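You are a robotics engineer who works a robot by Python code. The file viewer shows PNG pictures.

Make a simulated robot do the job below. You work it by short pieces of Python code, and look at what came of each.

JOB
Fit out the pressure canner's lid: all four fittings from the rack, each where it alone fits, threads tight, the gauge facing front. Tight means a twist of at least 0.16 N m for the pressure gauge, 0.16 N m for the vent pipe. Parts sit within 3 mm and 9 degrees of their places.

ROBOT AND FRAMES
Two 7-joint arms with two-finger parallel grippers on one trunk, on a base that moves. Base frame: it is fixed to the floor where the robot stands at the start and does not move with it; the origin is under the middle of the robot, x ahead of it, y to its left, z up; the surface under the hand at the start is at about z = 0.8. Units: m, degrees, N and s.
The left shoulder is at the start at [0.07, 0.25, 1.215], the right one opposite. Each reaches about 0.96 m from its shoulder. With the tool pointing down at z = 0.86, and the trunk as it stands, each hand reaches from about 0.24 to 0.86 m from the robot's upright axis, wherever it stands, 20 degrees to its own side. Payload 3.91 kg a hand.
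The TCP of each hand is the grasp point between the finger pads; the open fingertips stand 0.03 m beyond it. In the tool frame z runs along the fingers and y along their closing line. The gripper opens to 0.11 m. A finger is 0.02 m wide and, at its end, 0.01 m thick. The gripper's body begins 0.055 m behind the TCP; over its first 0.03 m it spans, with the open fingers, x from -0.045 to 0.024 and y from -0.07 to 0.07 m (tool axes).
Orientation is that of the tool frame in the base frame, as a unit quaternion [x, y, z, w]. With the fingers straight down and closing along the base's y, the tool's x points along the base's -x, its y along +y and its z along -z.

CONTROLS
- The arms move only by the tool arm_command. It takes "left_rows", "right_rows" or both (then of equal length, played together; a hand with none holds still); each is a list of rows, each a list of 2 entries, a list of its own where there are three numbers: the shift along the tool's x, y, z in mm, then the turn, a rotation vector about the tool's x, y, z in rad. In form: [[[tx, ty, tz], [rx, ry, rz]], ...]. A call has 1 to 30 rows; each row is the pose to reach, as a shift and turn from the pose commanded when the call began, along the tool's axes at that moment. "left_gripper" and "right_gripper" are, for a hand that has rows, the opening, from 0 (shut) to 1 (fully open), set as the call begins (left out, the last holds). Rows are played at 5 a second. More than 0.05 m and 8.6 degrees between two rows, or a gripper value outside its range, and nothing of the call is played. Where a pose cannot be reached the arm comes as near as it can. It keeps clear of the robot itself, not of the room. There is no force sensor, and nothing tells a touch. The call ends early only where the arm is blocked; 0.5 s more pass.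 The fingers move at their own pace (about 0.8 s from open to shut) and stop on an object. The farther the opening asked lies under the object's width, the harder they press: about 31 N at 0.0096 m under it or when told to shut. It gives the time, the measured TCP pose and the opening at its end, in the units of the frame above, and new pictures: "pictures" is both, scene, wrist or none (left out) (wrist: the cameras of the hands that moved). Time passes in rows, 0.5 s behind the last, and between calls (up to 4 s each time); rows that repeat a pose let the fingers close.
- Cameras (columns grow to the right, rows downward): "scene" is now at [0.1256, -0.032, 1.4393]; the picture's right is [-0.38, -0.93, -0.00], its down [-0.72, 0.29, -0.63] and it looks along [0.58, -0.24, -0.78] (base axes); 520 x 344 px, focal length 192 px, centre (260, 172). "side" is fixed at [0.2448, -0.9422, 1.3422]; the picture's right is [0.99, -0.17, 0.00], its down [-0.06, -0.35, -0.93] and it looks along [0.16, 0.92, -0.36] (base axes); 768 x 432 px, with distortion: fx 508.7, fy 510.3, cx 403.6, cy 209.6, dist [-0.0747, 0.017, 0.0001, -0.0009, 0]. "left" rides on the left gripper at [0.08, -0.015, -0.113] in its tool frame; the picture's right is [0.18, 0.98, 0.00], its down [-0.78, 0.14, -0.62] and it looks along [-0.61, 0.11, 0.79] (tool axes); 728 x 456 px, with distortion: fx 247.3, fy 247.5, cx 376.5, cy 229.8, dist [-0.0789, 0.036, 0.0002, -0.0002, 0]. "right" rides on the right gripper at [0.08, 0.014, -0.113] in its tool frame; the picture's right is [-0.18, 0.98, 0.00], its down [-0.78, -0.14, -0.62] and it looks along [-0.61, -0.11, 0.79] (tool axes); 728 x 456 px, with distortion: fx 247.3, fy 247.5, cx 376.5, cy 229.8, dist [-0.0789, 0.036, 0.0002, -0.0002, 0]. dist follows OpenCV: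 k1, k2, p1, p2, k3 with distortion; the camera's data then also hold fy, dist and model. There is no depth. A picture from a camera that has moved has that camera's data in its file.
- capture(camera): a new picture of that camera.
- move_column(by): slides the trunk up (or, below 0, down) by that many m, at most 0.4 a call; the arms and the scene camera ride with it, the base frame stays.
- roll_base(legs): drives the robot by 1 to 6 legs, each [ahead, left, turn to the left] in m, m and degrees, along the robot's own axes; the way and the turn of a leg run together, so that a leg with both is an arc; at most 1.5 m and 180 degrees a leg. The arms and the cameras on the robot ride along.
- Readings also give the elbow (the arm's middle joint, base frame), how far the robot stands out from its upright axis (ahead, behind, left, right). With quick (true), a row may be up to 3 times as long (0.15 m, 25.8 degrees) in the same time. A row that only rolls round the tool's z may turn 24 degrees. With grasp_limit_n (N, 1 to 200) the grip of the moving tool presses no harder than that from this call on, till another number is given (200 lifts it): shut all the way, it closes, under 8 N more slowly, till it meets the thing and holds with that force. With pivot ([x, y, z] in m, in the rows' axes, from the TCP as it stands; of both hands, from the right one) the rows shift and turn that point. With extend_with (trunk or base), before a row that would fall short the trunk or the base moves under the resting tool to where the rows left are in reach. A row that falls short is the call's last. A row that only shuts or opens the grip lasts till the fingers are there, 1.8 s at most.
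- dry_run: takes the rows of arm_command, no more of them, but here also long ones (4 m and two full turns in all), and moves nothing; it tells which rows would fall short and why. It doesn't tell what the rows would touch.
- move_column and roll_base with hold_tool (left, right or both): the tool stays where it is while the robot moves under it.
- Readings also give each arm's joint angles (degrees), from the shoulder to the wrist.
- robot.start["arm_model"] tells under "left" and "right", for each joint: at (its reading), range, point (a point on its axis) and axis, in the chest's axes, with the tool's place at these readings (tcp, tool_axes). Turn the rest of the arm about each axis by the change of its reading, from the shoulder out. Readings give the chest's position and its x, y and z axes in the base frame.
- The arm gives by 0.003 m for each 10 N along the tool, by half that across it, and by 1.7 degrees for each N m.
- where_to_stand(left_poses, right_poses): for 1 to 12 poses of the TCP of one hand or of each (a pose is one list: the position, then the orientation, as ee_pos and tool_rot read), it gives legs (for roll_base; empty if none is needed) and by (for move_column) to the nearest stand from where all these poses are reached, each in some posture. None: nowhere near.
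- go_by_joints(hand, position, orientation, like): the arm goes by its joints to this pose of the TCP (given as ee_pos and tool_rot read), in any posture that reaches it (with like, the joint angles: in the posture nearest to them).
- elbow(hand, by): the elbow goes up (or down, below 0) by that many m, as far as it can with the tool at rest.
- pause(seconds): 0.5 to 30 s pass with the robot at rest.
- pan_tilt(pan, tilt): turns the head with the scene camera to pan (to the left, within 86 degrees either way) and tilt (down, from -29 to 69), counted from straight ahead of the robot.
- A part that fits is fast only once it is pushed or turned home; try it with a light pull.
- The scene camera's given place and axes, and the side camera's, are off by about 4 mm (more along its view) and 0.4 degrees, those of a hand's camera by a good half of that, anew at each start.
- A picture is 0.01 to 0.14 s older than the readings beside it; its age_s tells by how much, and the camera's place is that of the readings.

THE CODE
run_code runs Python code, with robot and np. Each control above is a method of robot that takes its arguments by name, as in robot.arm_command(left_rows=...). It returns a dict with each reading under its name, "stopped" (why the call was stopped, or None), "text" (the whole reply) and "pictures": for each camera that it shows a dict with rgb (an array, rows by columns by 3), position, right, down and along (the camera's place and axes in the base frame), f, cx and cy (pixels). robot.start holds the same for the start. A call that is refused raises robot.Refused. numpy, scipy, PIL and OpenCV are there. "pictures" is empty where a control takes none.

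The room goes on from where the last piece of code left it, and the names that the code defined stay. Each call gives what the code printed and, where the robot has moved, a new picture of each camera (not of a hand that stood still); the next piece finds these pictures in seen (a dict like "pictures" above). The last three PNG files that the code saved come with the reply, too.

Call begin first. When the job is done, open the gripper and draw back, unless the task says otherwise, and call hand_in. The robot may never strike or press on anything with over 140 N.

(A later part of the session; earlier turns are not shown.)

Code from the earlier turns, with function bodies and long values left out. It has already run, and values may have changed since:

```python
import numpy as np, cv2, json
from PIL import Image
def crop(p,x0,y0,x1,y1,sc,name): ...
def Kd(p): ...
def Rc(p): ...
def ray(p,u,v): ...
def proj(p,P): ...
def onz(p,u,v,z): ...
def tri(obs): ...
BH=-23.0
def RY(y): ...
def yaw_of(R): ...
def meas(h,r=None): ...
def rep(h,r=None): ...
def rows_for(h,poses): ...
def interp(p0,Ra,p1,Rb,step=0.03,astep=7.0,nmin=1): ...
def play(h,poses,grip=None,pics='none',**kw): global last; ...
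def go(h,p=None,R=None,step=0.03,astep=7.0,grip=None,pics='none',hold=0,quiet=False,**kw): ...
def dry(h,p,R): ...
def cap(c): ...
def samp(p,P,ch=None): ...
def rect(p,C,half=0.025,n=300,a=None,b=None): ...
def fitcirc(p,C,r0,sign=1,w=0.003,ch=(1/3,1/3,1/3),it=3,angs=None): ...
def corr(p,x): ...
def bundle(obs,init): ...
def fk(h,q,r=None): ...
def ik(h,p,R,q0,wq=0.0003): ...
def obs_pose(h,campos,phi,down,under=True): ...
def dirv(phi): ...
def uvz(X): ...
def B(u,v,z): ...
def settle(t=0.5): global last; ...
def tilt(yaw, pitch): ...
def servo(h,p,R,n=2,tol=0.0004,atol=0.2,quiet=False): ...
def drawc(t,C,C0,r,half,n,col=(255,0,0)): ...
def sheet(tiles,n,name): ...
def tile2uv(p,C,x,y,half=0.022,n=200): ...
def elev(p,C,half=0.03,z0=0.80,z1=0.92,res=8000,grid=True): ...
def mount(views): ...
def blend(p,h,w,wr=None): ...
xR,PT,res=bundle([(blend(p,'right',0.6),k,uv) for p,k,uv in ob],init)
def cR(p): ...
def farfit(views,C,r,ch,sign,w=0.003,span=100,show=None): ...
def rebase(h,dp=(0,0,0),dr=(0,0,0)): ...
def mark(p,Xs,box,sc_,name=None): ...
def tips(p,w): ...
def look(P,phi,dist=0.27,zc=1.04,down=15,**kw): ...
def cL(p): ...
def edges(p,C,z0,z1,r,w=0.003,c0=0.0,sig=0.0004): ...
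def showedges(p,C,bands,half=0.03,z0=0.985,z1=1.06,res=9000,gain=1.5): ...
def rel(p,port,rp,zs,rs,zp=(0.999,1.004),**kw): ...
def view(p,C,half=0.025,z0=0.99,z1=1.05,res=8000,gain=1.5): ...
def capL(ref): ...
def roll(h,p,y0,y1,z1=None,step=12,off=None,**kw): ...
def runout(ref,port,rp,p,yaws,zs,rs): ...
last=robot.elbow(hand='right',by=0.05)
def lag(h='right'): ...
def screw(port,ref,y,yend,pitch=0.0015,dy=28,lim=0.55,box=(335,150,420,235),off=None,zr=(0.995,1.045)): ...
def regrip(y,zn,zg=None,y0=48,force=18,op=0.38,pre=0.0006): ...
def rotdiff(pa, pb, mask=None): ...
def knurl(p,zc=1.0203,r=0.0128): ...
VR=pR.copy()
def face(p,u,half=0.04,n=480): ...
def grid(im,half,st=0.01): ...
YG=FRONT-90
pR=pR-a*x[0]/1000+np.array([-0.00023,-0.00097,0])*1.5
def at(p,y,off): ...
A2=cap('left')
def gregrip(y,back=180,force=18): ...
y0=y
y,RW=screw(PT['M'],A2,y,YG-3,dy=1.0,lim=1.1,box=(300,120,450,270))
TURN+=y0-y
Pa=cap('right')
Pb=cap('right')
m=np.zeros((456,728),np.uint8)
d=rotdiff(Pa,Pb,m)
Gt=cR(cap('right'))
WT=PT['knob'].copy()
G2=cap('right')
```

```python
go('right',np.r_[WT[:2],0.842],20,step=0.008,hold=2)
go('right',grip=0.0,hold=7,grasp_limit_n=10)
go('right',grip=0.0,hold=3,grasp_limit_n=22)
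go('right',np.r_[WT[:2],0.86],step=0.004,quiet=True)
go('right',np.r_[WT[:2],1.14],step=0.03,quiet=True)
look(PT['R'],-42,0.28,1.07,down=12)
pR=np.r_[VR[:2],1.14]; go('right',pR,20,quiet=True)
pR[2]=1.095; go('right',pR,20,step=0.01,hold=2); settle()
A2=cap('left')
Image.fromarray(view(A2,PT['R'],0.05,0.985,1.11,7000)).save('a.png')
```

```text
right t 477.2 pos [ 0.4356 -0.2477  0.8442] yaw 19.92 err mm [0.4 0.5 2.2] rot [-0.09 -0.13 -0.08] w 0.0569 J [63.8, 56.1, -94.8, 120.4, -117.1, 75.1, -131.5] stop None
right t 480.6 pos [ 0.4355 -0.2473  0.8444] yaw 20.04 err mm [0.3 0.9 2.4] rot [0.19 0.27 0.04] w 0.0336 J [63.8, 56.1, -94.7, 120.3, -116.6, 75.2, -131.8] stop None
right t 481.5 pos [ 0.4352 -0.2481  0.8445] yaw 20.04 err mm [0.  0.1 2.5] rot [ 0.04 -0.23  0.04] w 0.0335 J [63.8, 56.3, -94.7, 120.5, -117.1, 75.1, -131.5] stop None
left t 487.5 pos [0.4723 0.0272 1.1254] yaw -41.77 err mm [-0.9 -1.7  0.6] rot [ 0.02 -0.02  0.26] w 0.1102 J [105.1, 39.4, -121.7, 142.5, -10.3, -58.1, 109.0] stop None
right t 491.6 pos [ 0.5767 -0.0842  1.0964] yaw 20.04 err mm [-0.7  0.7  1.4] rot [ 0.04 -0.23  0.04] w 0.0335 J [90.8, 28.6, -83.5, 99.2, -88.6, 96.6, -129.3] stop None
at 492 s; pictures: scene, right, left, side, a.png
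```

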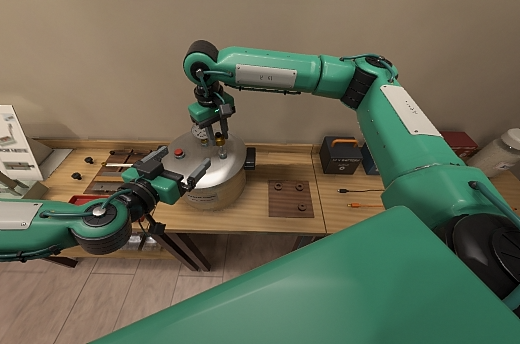

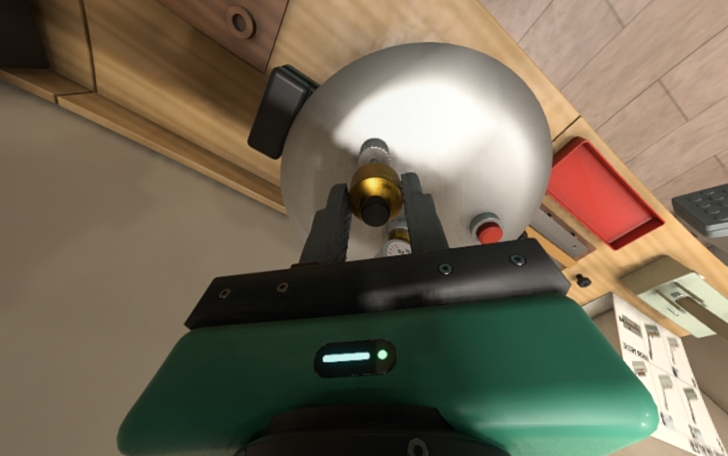

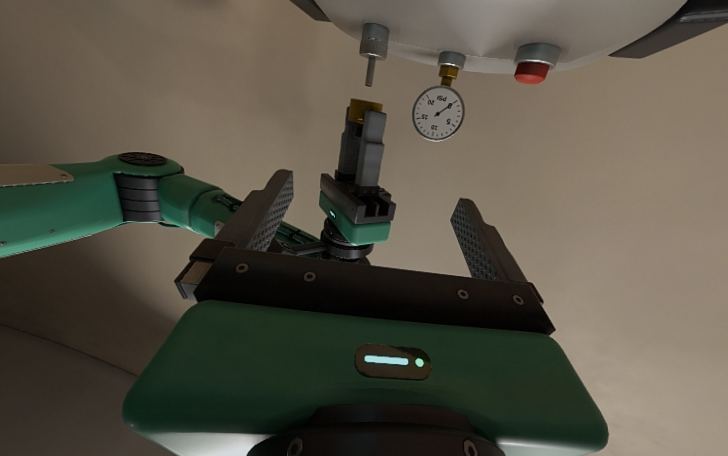

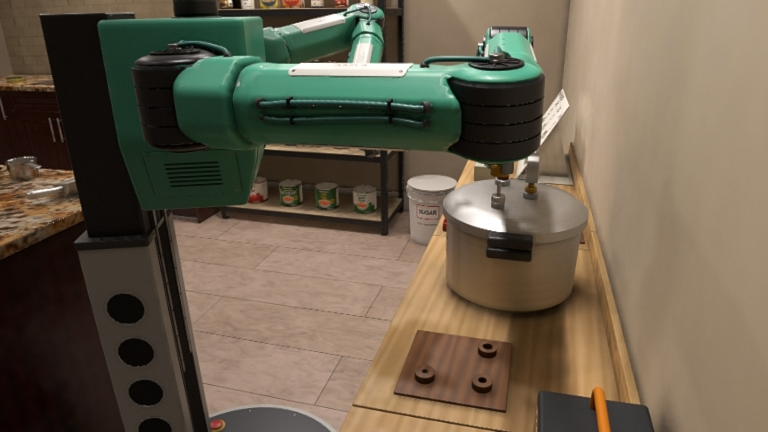

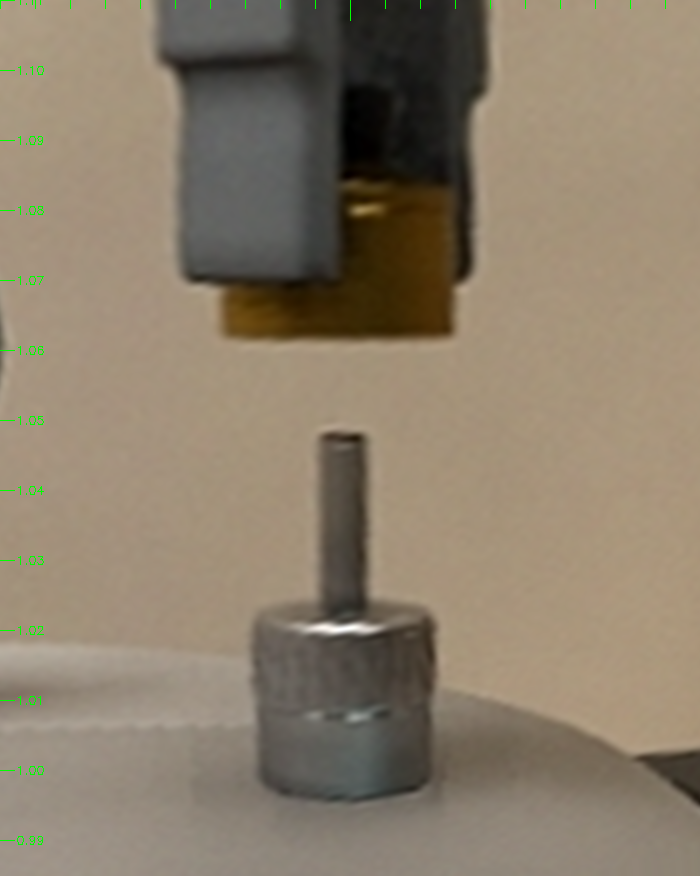

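```python
pR[2]=1.084; go('right',pR,20,step=0.004,hold=2); settle()
kw=dict(half=0.025,z0=1.01,z1=1.075,res=10000)
im2,d2,a2=rel(capL(A2),PT['R'],0.0033,(1.052,1.056),0.0167,zp=(1.036,1.044),**kw)
look(PT['R'],-70,0.29,1.075,down=12,quiet=True); look(PT['R'],-96,0.28,1.07,down=12); rep('right')
A1=cap('left'); im1,d1,a1=rel(A1,PT['R'],0.0033,(1.052,1.056),0.0167,zp=(1.036,1.044),**kw)
dd=np.linalg.solve(np.array([a1[:2],a2[:2]]),[d1,d2]); print(dd*1000)
sheet([im1,im2],2,'a.png')
```

```text
right t 493.2 pos [ 0.5765 -0.0838  1.0843] yaw 20.04 err mm [-0.9  1.1  0.3] rot [ 0.04 -0.23  0.04] w 0.0335 J [89.9, 28.7, -84.0, 99.3, -89.6, 95.8, -129.4] stop None
  band 1.036-1.044 centre -1.00 width 6.70
  band 1.052-1.056 centre -2.10 width 33.25
  offset along [-0.6745 -0.7383] -1.10 mm
left t 498.2 pos [0.6076 0.0676 1.125 ] yaw -96.05 err mm [-0.   1.7  0.2] rot [ 0.01  0.   -0.05] w 0.1102 J [77.9, 44.4, -82.2, 93.7, -24.5, 48.4, 100.4] stop None
right t 498.7 pos [ 0.5765 -0.0835  1.0845] yaw 20.04 err mm [-0.9  1.4  0.5] rot [ 0.04 -0.23  0.04] w 0.0335 J [91.4, 28.7, -85.0, 99.3, -88.3, 95.3, -129.3] stop None
  band 1.036-1.044 centre 0.25 width 6.70
  band 1.052-1.056 centre 0.33 width 33.30
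  offset along [-0.9944  0.1056] 0.08 mm
[0.0755 1.421 ]
at 499 s; pictures: scene, right, left, side, a.png
```

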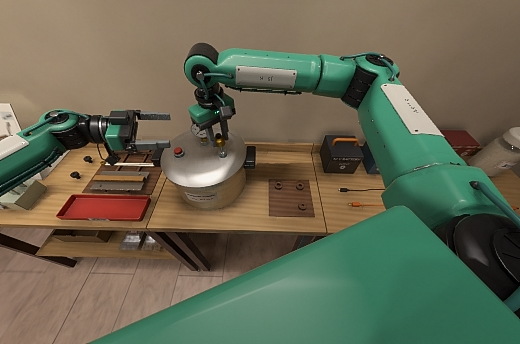

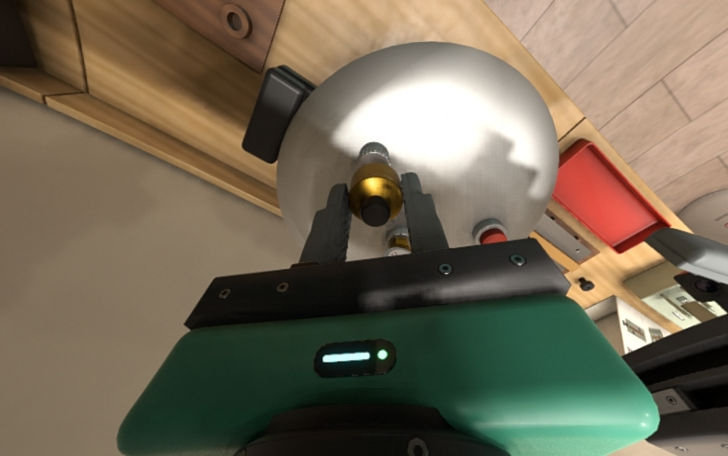

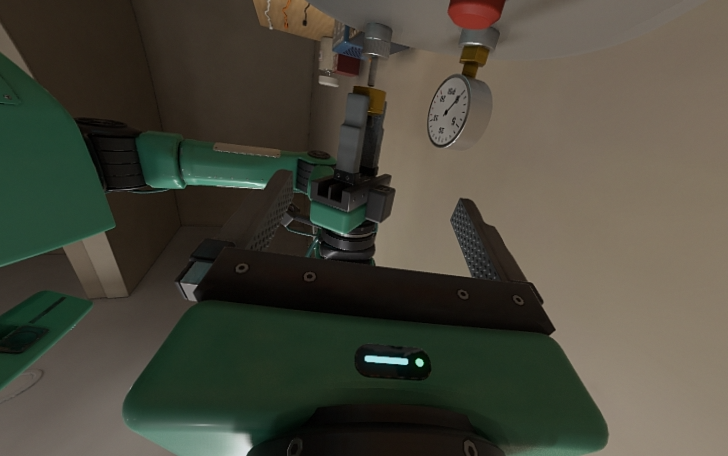

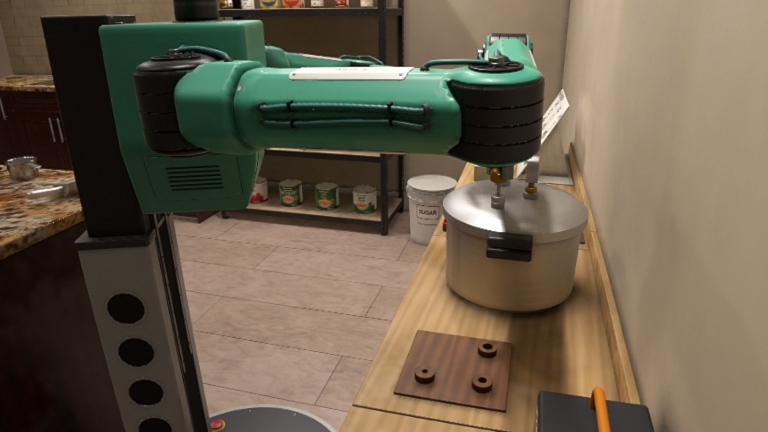

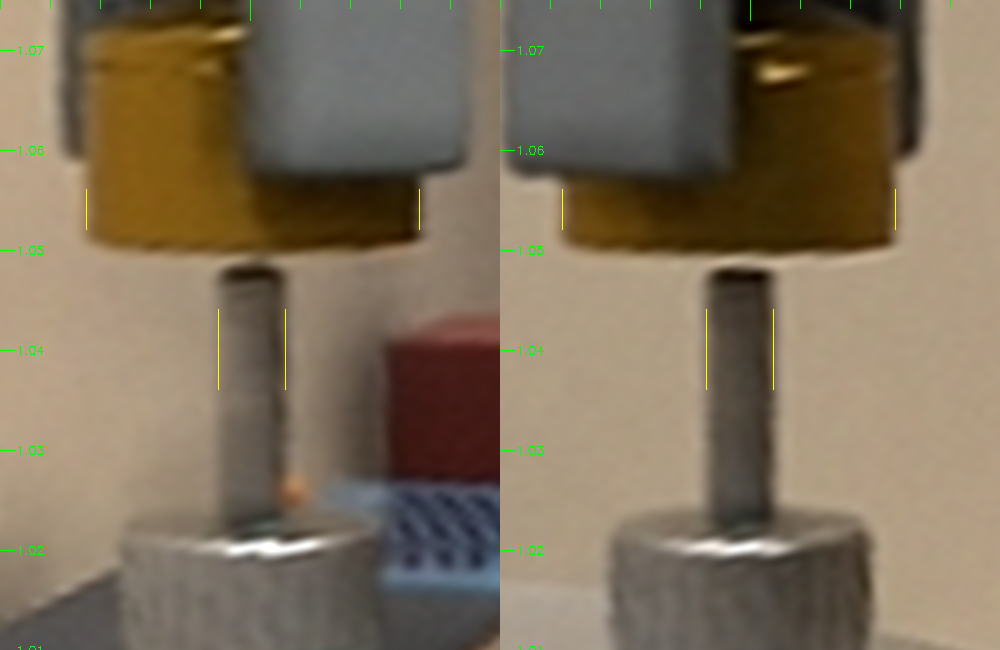

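```python
pR[:2]-=dd; go('right',pR,20,hold=2)
T=[]
for z in (1.081,1.078,1.074,1.070,1.067,1.065,1.063,1.061):
    pR[2]=z; go('right',pR,20,step=0.0015,hold=1); T.append(view(capL(A1),PT['R'],0.025,1.01,1.075,6000))
    if lag()[1][2]>2.8: break
sheet(T,4,'a.png')
```

```text
right t 500.1 pos [ 0.5773 -0.0861  1.0853] yaw 20.04 err mm [0.  0.3 1.3] rot [ 0.04 -0.23  0.04] w 0.0335 J [91.4, 29.1, -84.9, 99.5, -88.3, 95.4, -129.6] stop None
right t 501.0 pos [ 0.5784 -0.0853  1.0824] yaw 20.04 err mm [1.1 1.1 1.4] rot [ 0.04 -0.23  0.04] w 0.0335 J [91.2, 29.1, -85.1, 99.4, -88.5, 95.2, -129.6] stop None
right t 501.8 pos [ 0.5764 -0.0855  1.0794] yaw 20.04 err mm [-0.9  0.9  1.4] rot [ 0.04 -0.23  0.04] w 0.0335 J [91.0, 29.1, -85.2, 99.5, -88.7, 95.0, -129.5] stop None
right t 502.7 pos [ 0.5787 -0.0862  1.074 ] yaw 20.04 err mm [1.4 0.2 0. ] rot [ 0.04 -0.23  0.04] w 0.0335 J [90.6, 29.1, -85.4, 99.6, -89.1, 94.7, -129.5] stop None
right t 503.6 pos [ 0.5774 -0.0863  1.0715] yaw 20.04 err mm [0.1 0.1 1.5] rot [ 0.04 -0.23  0.04] w 0.0335 J [90.3, 29.2, -85.6, 99.7, -89.4, 94.4, -129.5] stop None
right t 504.5 pos [ 0.576  -0.0843  1.0682] yaw 20.04 err mm [-1.3  2.1  1.2] rot [ 0.04 -0.23  0.04] w 0.0335 J [90.1, 29.2, -85.7, 99.7, -89.7, 94.1, -129.5] stop None
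right t 505.2 pos [ 0.5761 -0.0865  1.0664] yaw 20.04 err mm [-1.2 -0.1  1.4] rot [ 0.04 -0.23  0.04] w 0.0335 J [89.9, 29.2, -85.8, 99.7, -89.8, 94.0, -129.5] stop None
right t 505.9 pos [ 0.5756 -0.087   1.0651] yaw 20.04 err mm [-1.7 -0.6  2.1] rot [ 0.04 -0.23  0.04] w 0.0335 J [89.8, 29.2, -85.9, 99.8, -90.0, 93.9, -129.5] stop None
right t 506.6 pos [ 0.5756 -0.087   1.0651] yaw 20.04 err mm [-1.7 -0.6  4.1] rot [-0.05 -0.36  0.04] w 0.0335 J [89.7, 29.2, -85.9, 99.8, -90.1, 93.8, -129.5] stop None
at 507 s; pictures: scene, right, side, a.png
```

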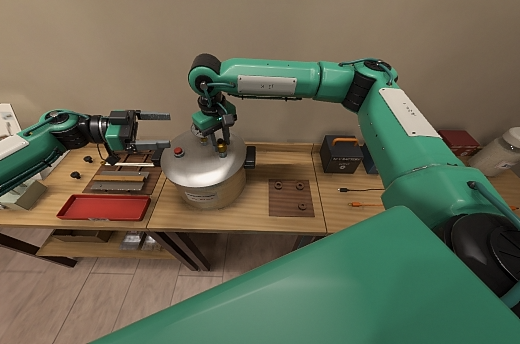

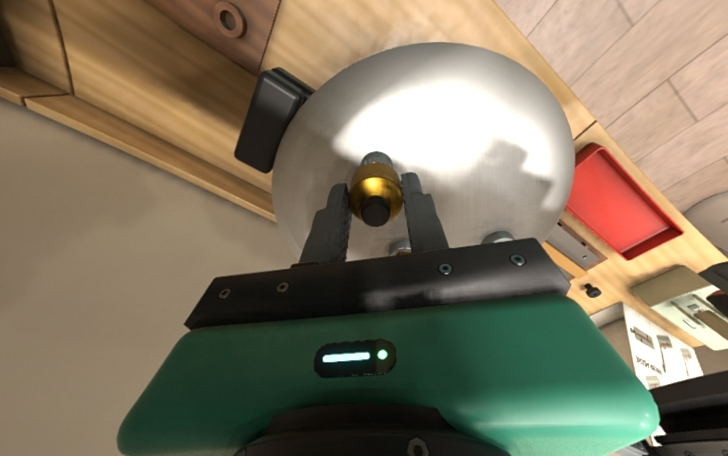

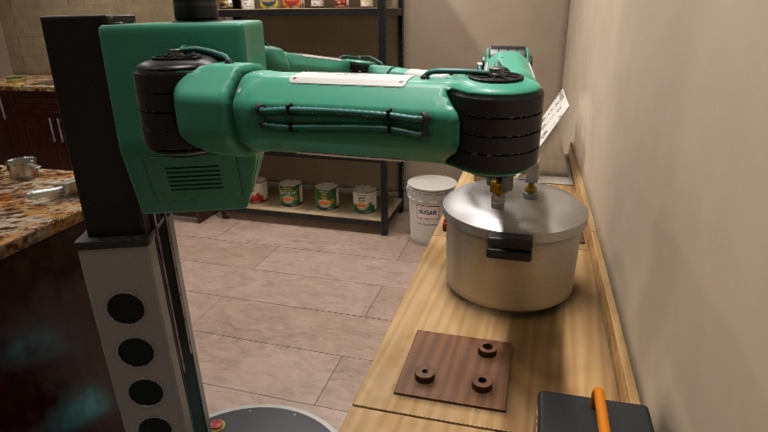

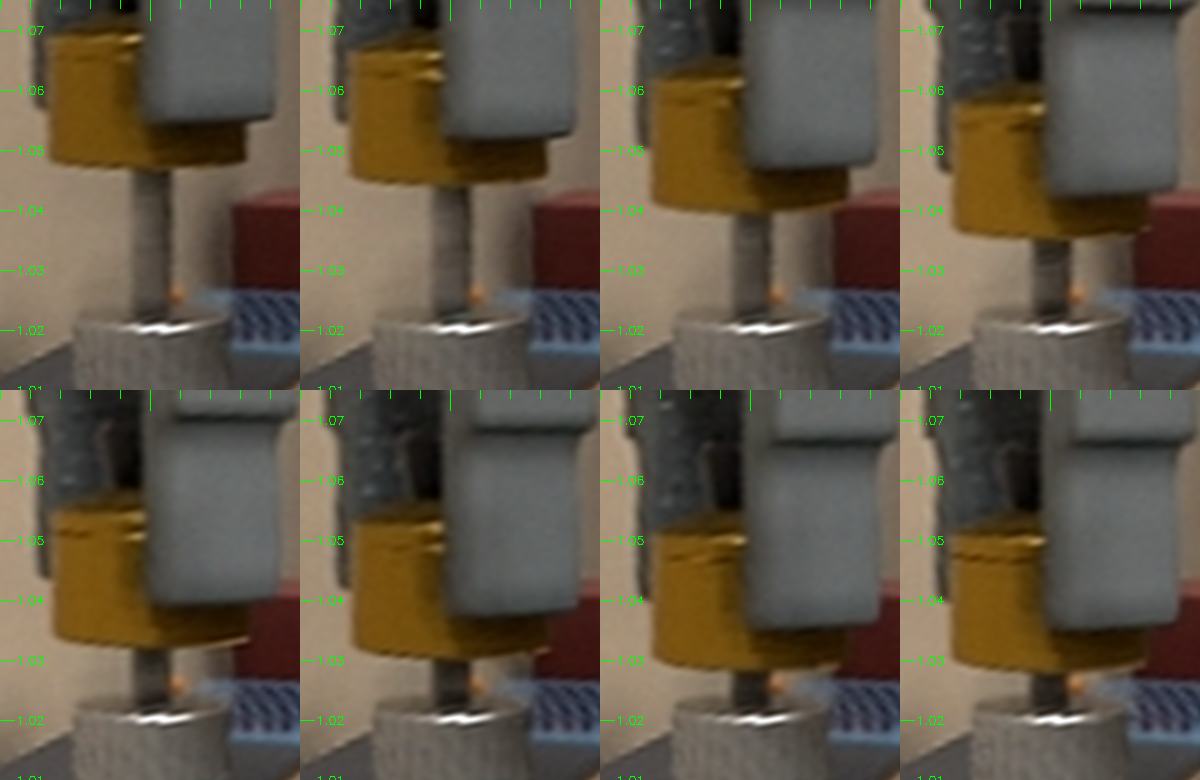

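```python
T=[]
for z in (1.059,1.057,1.055):
    pR[2]=z; go('right',pR,20,step=0.001,hold=1,grip=0.0,grasp_limit_n=200); T.append(view(capL(A1),PT['R'],0.025,1.01,1.075,6000))
pR[2]=1.0628; go('right',pR,20,step=0.002,hold=1); T.append(view(capL(A1),PT['R'],0.025,1.01,1.075,6000))
sheet(T,4,'a.png')
```

```text
right t 507.5 pos [ 0.5755 -0.087   1.065 ] yaw 20.04 err mm [-1.8 -0.6  6. ] rot [ 0.06 -0.34  0.04] w 0.0332 J [89.7, 29.2, -85.9, 99.7, -90.2, 93.7, -129.5] stop None
right t 508.4 pos [ 0.5755 -0.0869  1.065 ] yaw 20.04 err mm [-1.8 -0.5  8. ] rot [ 0.06 -0.34  0.04] w 0.0332 J [89.7, 29.2, -85.9, 99.7, -90.2, 93.7, -129.5] stop None
right t 509.3 pos [ 0.5754 -0.0869  1.0649] yaw 20.04 err mm [-1.9 -0.5  9.9] rot [ 0.08 -0.45  0.04] w 0.0332 J [89.6, 29.2, -85.9, 99.7, -90.3, 93.7, -129.6] stop None
right t 510.7 pos [ 0.5761 -0.0871  1.0651] yaw 20.04 err mm [-1.2 -0.7  2.3] rot [0.   0.   0.04] w 0.0332 J [89.7, 29.2, -85.8, 99.6, -90.0, 93.9, -129.6] stop None
at 511 s; pictures: scene, side, a.png
```

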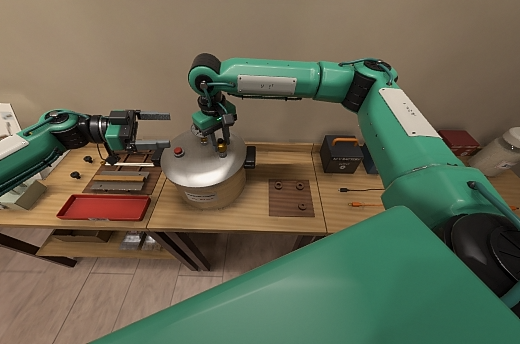

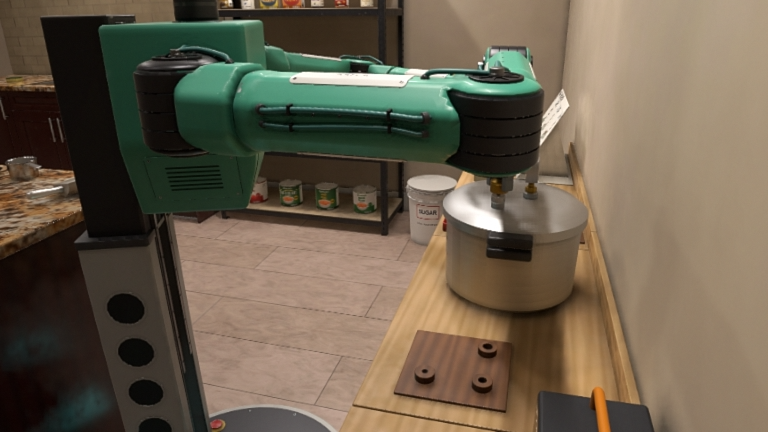

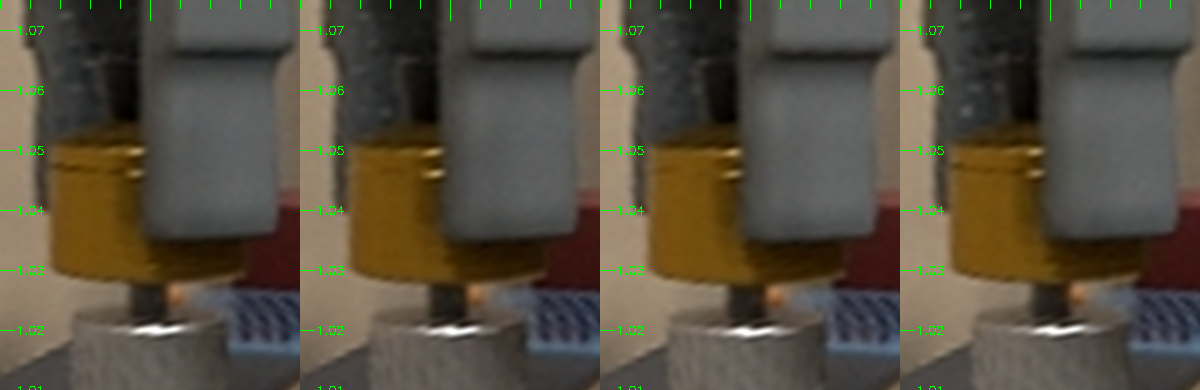

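```python
go('right',grip=0.52,hold=4,quiet=True)
pR[2]=1.16; go('right',pR,20,step=0.012,quiet=True)
go('right',B(0.50,-0.10,1.18),BH,grip=1.0)
settle(1.0); F1=cap('left')
look(PT['R'],-68,0.30,1.075,down=12,quiet=True); look(np.array([0.62,-0.03,1.0]),-38,0.30,1.045,down=12); F2=cap('left')
Image.fromarray(view(F2,np.array([0.62,-0.03,1.0]),0.11,0.985,1.10,6500)).save('a.png')
sheet([view(F1,PT['R'],0.03,0.99,1.075,7000),view(F2,PT['R'],0.03,0.99,1.075,7000),view(F2,PT['M'],0.03,0.99,1.075,7000),view(F2,PT['L'],0.03,0.99,1.075,7000)],4,'b.png')
```

```text
right t 516.5 pos [ 0.4222 -0.288   1.1819] yaw -23.32 err mm [ 1.  -0.6  1.9] rot [-0.05 -0.22 -0.32] w 0.1099 J [102.0, 64.8, -77.7, 127.6, -71.8, 104.8, -91.2] stop None
left t 522.2 pos [0.4923 0.0885 1.0987] yaw -38.08 err mm [-0.7  0.3 -1.1] rot [0.28 0.09 0.06] w 0.1102 J [103.1, 50.1, -124.3, 142.0, -15.3, -52.4, 107.5] stop None
at 523 s; pictures: scene, right, left, side, a.png, b.png
```

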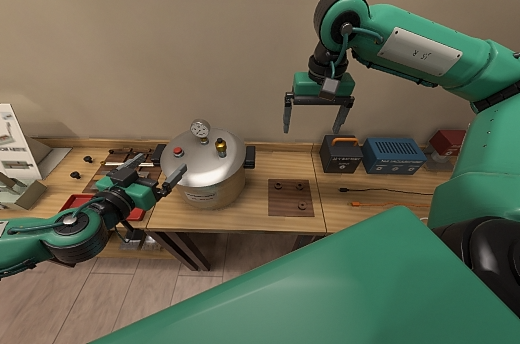

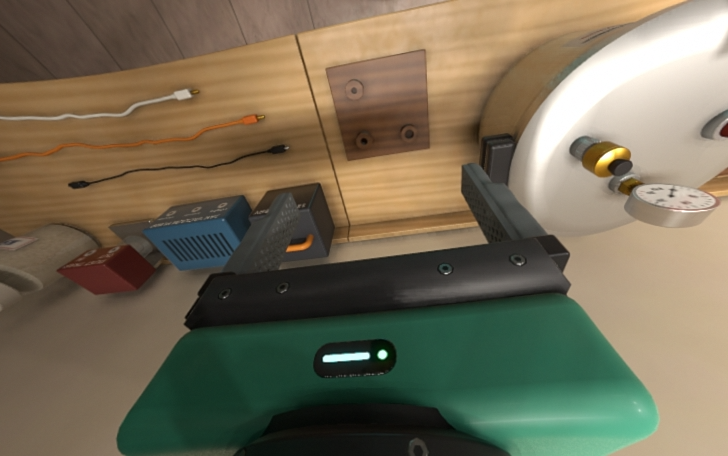

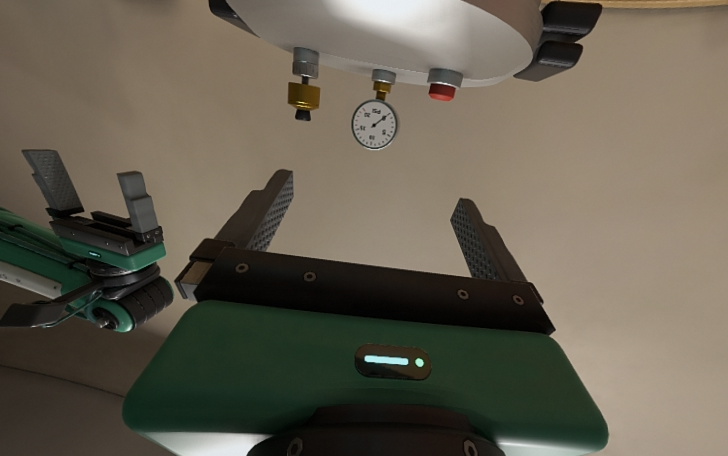

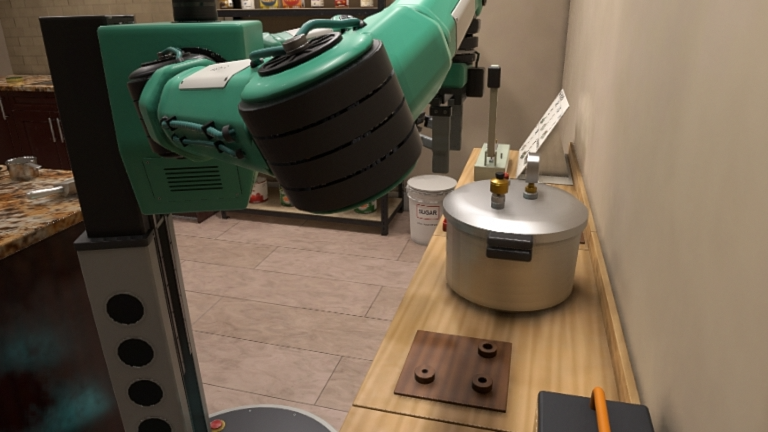

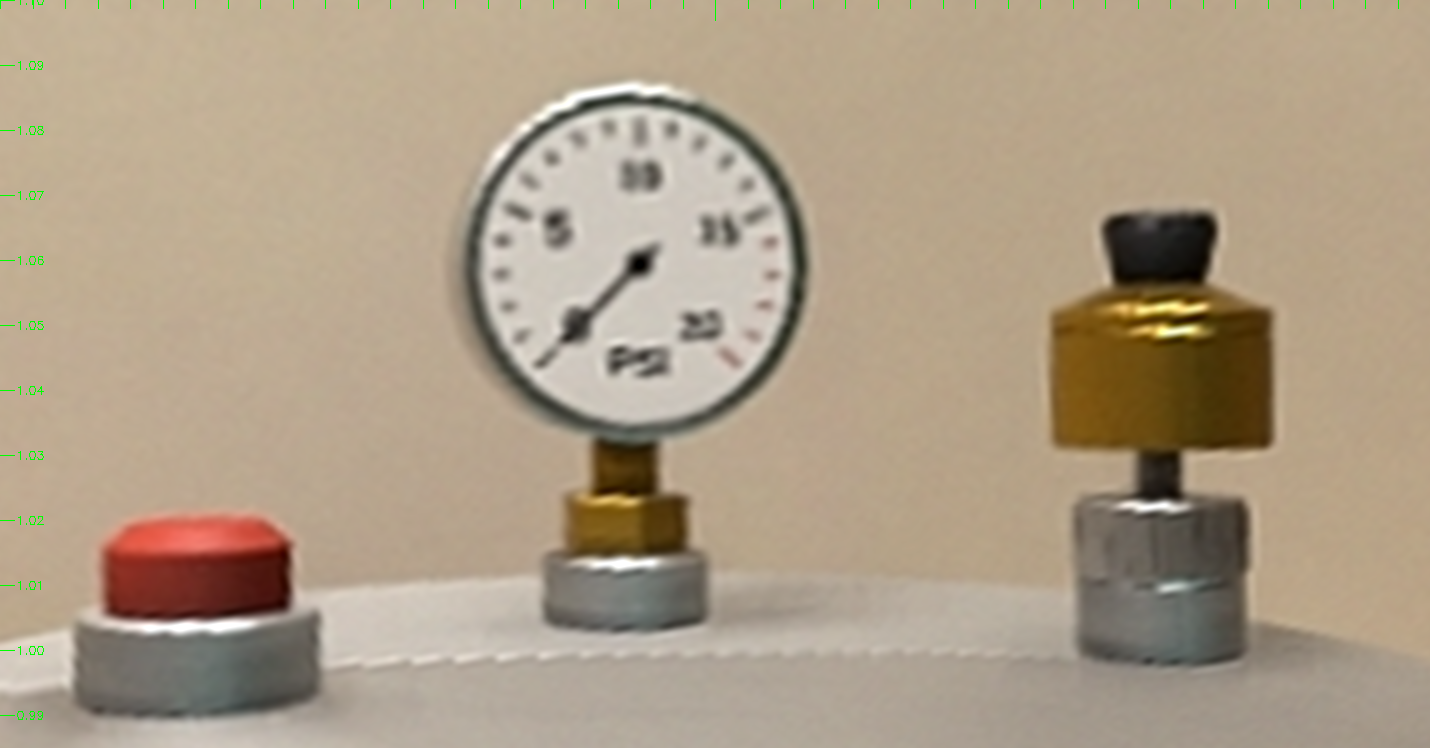

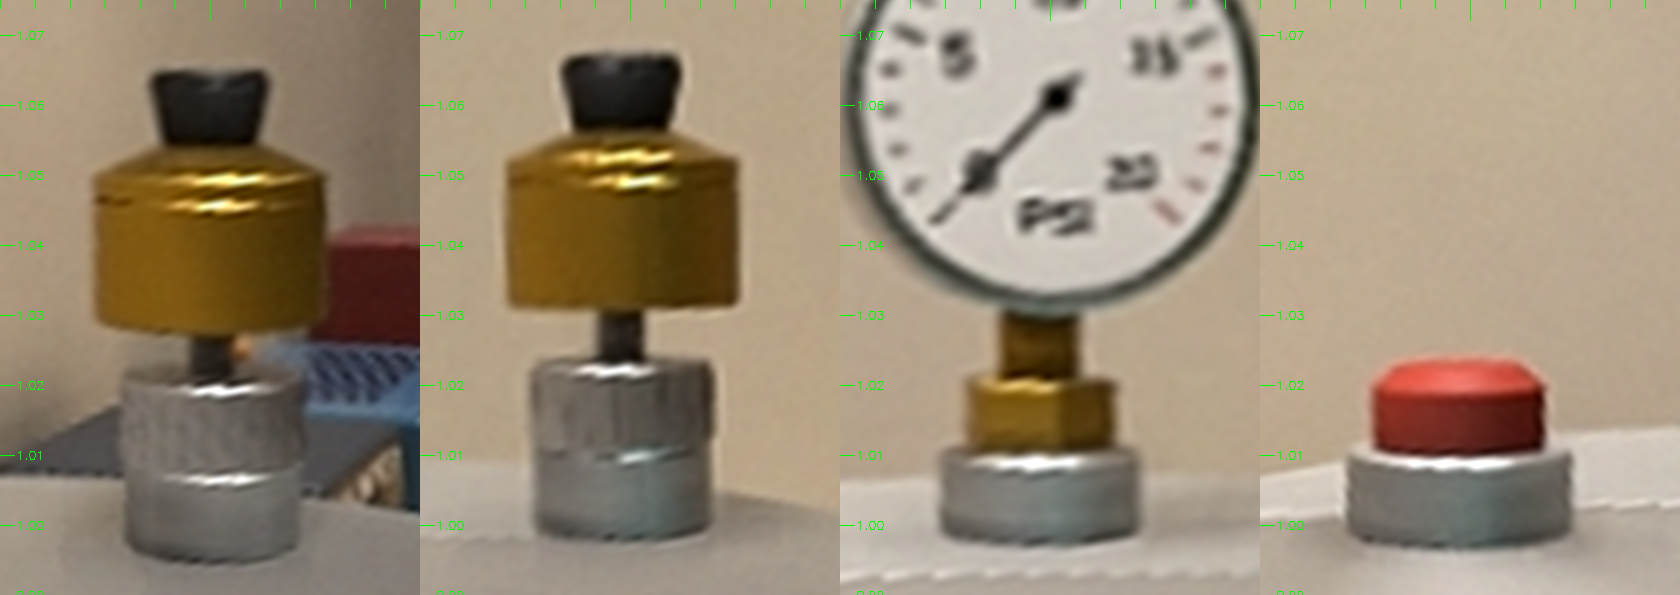

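```python
look(np.array([0.62,-0.03,1.0]),-55,0.34,1.14,down=12,quiet=True)
look(np.array([0.62,-0.03,1.0]),-72,0.44,1.22,down=25)
go('right',[0.38,-0.42,1.24],BH,grip=1.0)
settle(2.0); S=cap('side'); crop(S,430,130,600,320,5,'a.png')
```

```text
left t 526.8 pos [0.5411 0.2646 1.2447] yaw -72.05 err mm [ 0.7  1.1 -0. ] rot [-0.05  0.1  -0.12] w 0.1102 J [142.2, 70.8, -136.5, 112.4, -20.1, 42.7, 116.4] stop None
right t 528.9 pos [ 0.3799 -0.4201  1.2416] yaw -23.07 err mm [-0.1 -0.1  1.6] rot [-0.02 -0.11 -0.07] w 0.1099 J [114.3, 82.9, -81.0, 123.4, -67.8, 115.2, -111.3] stop None
at 531 s; pictures: scene, right, left, side, a.png
```

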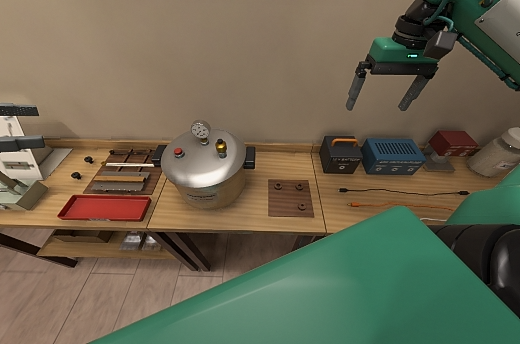

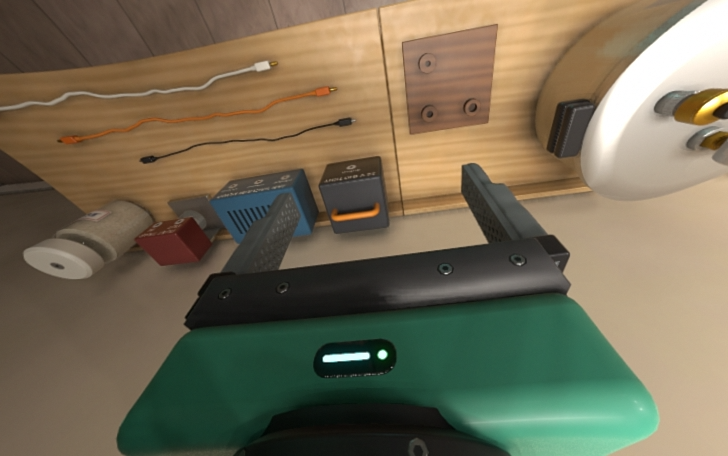

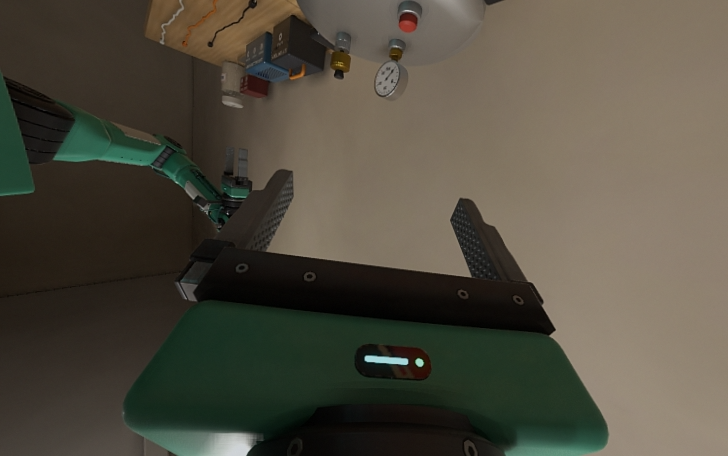

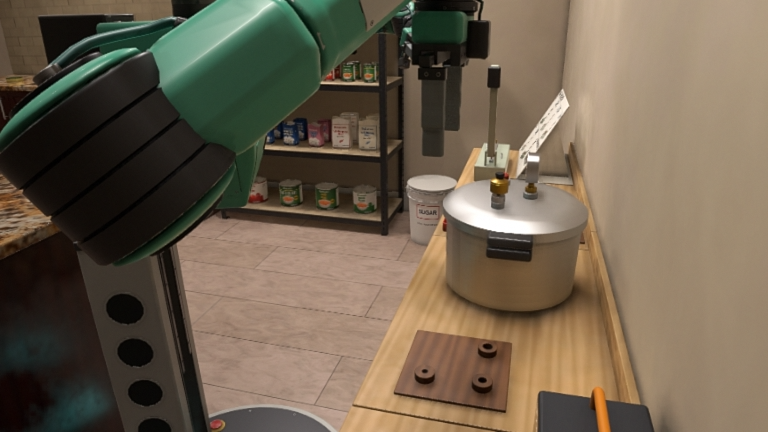

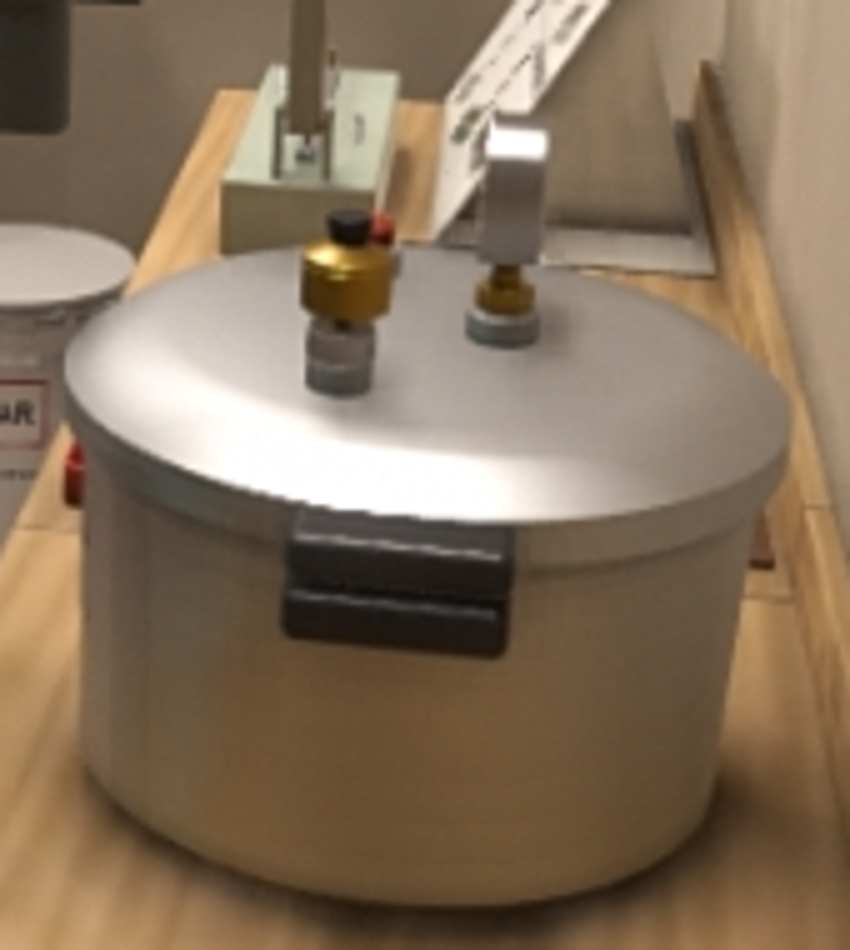

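Request:
hand_in()

```text
Handed in.
```

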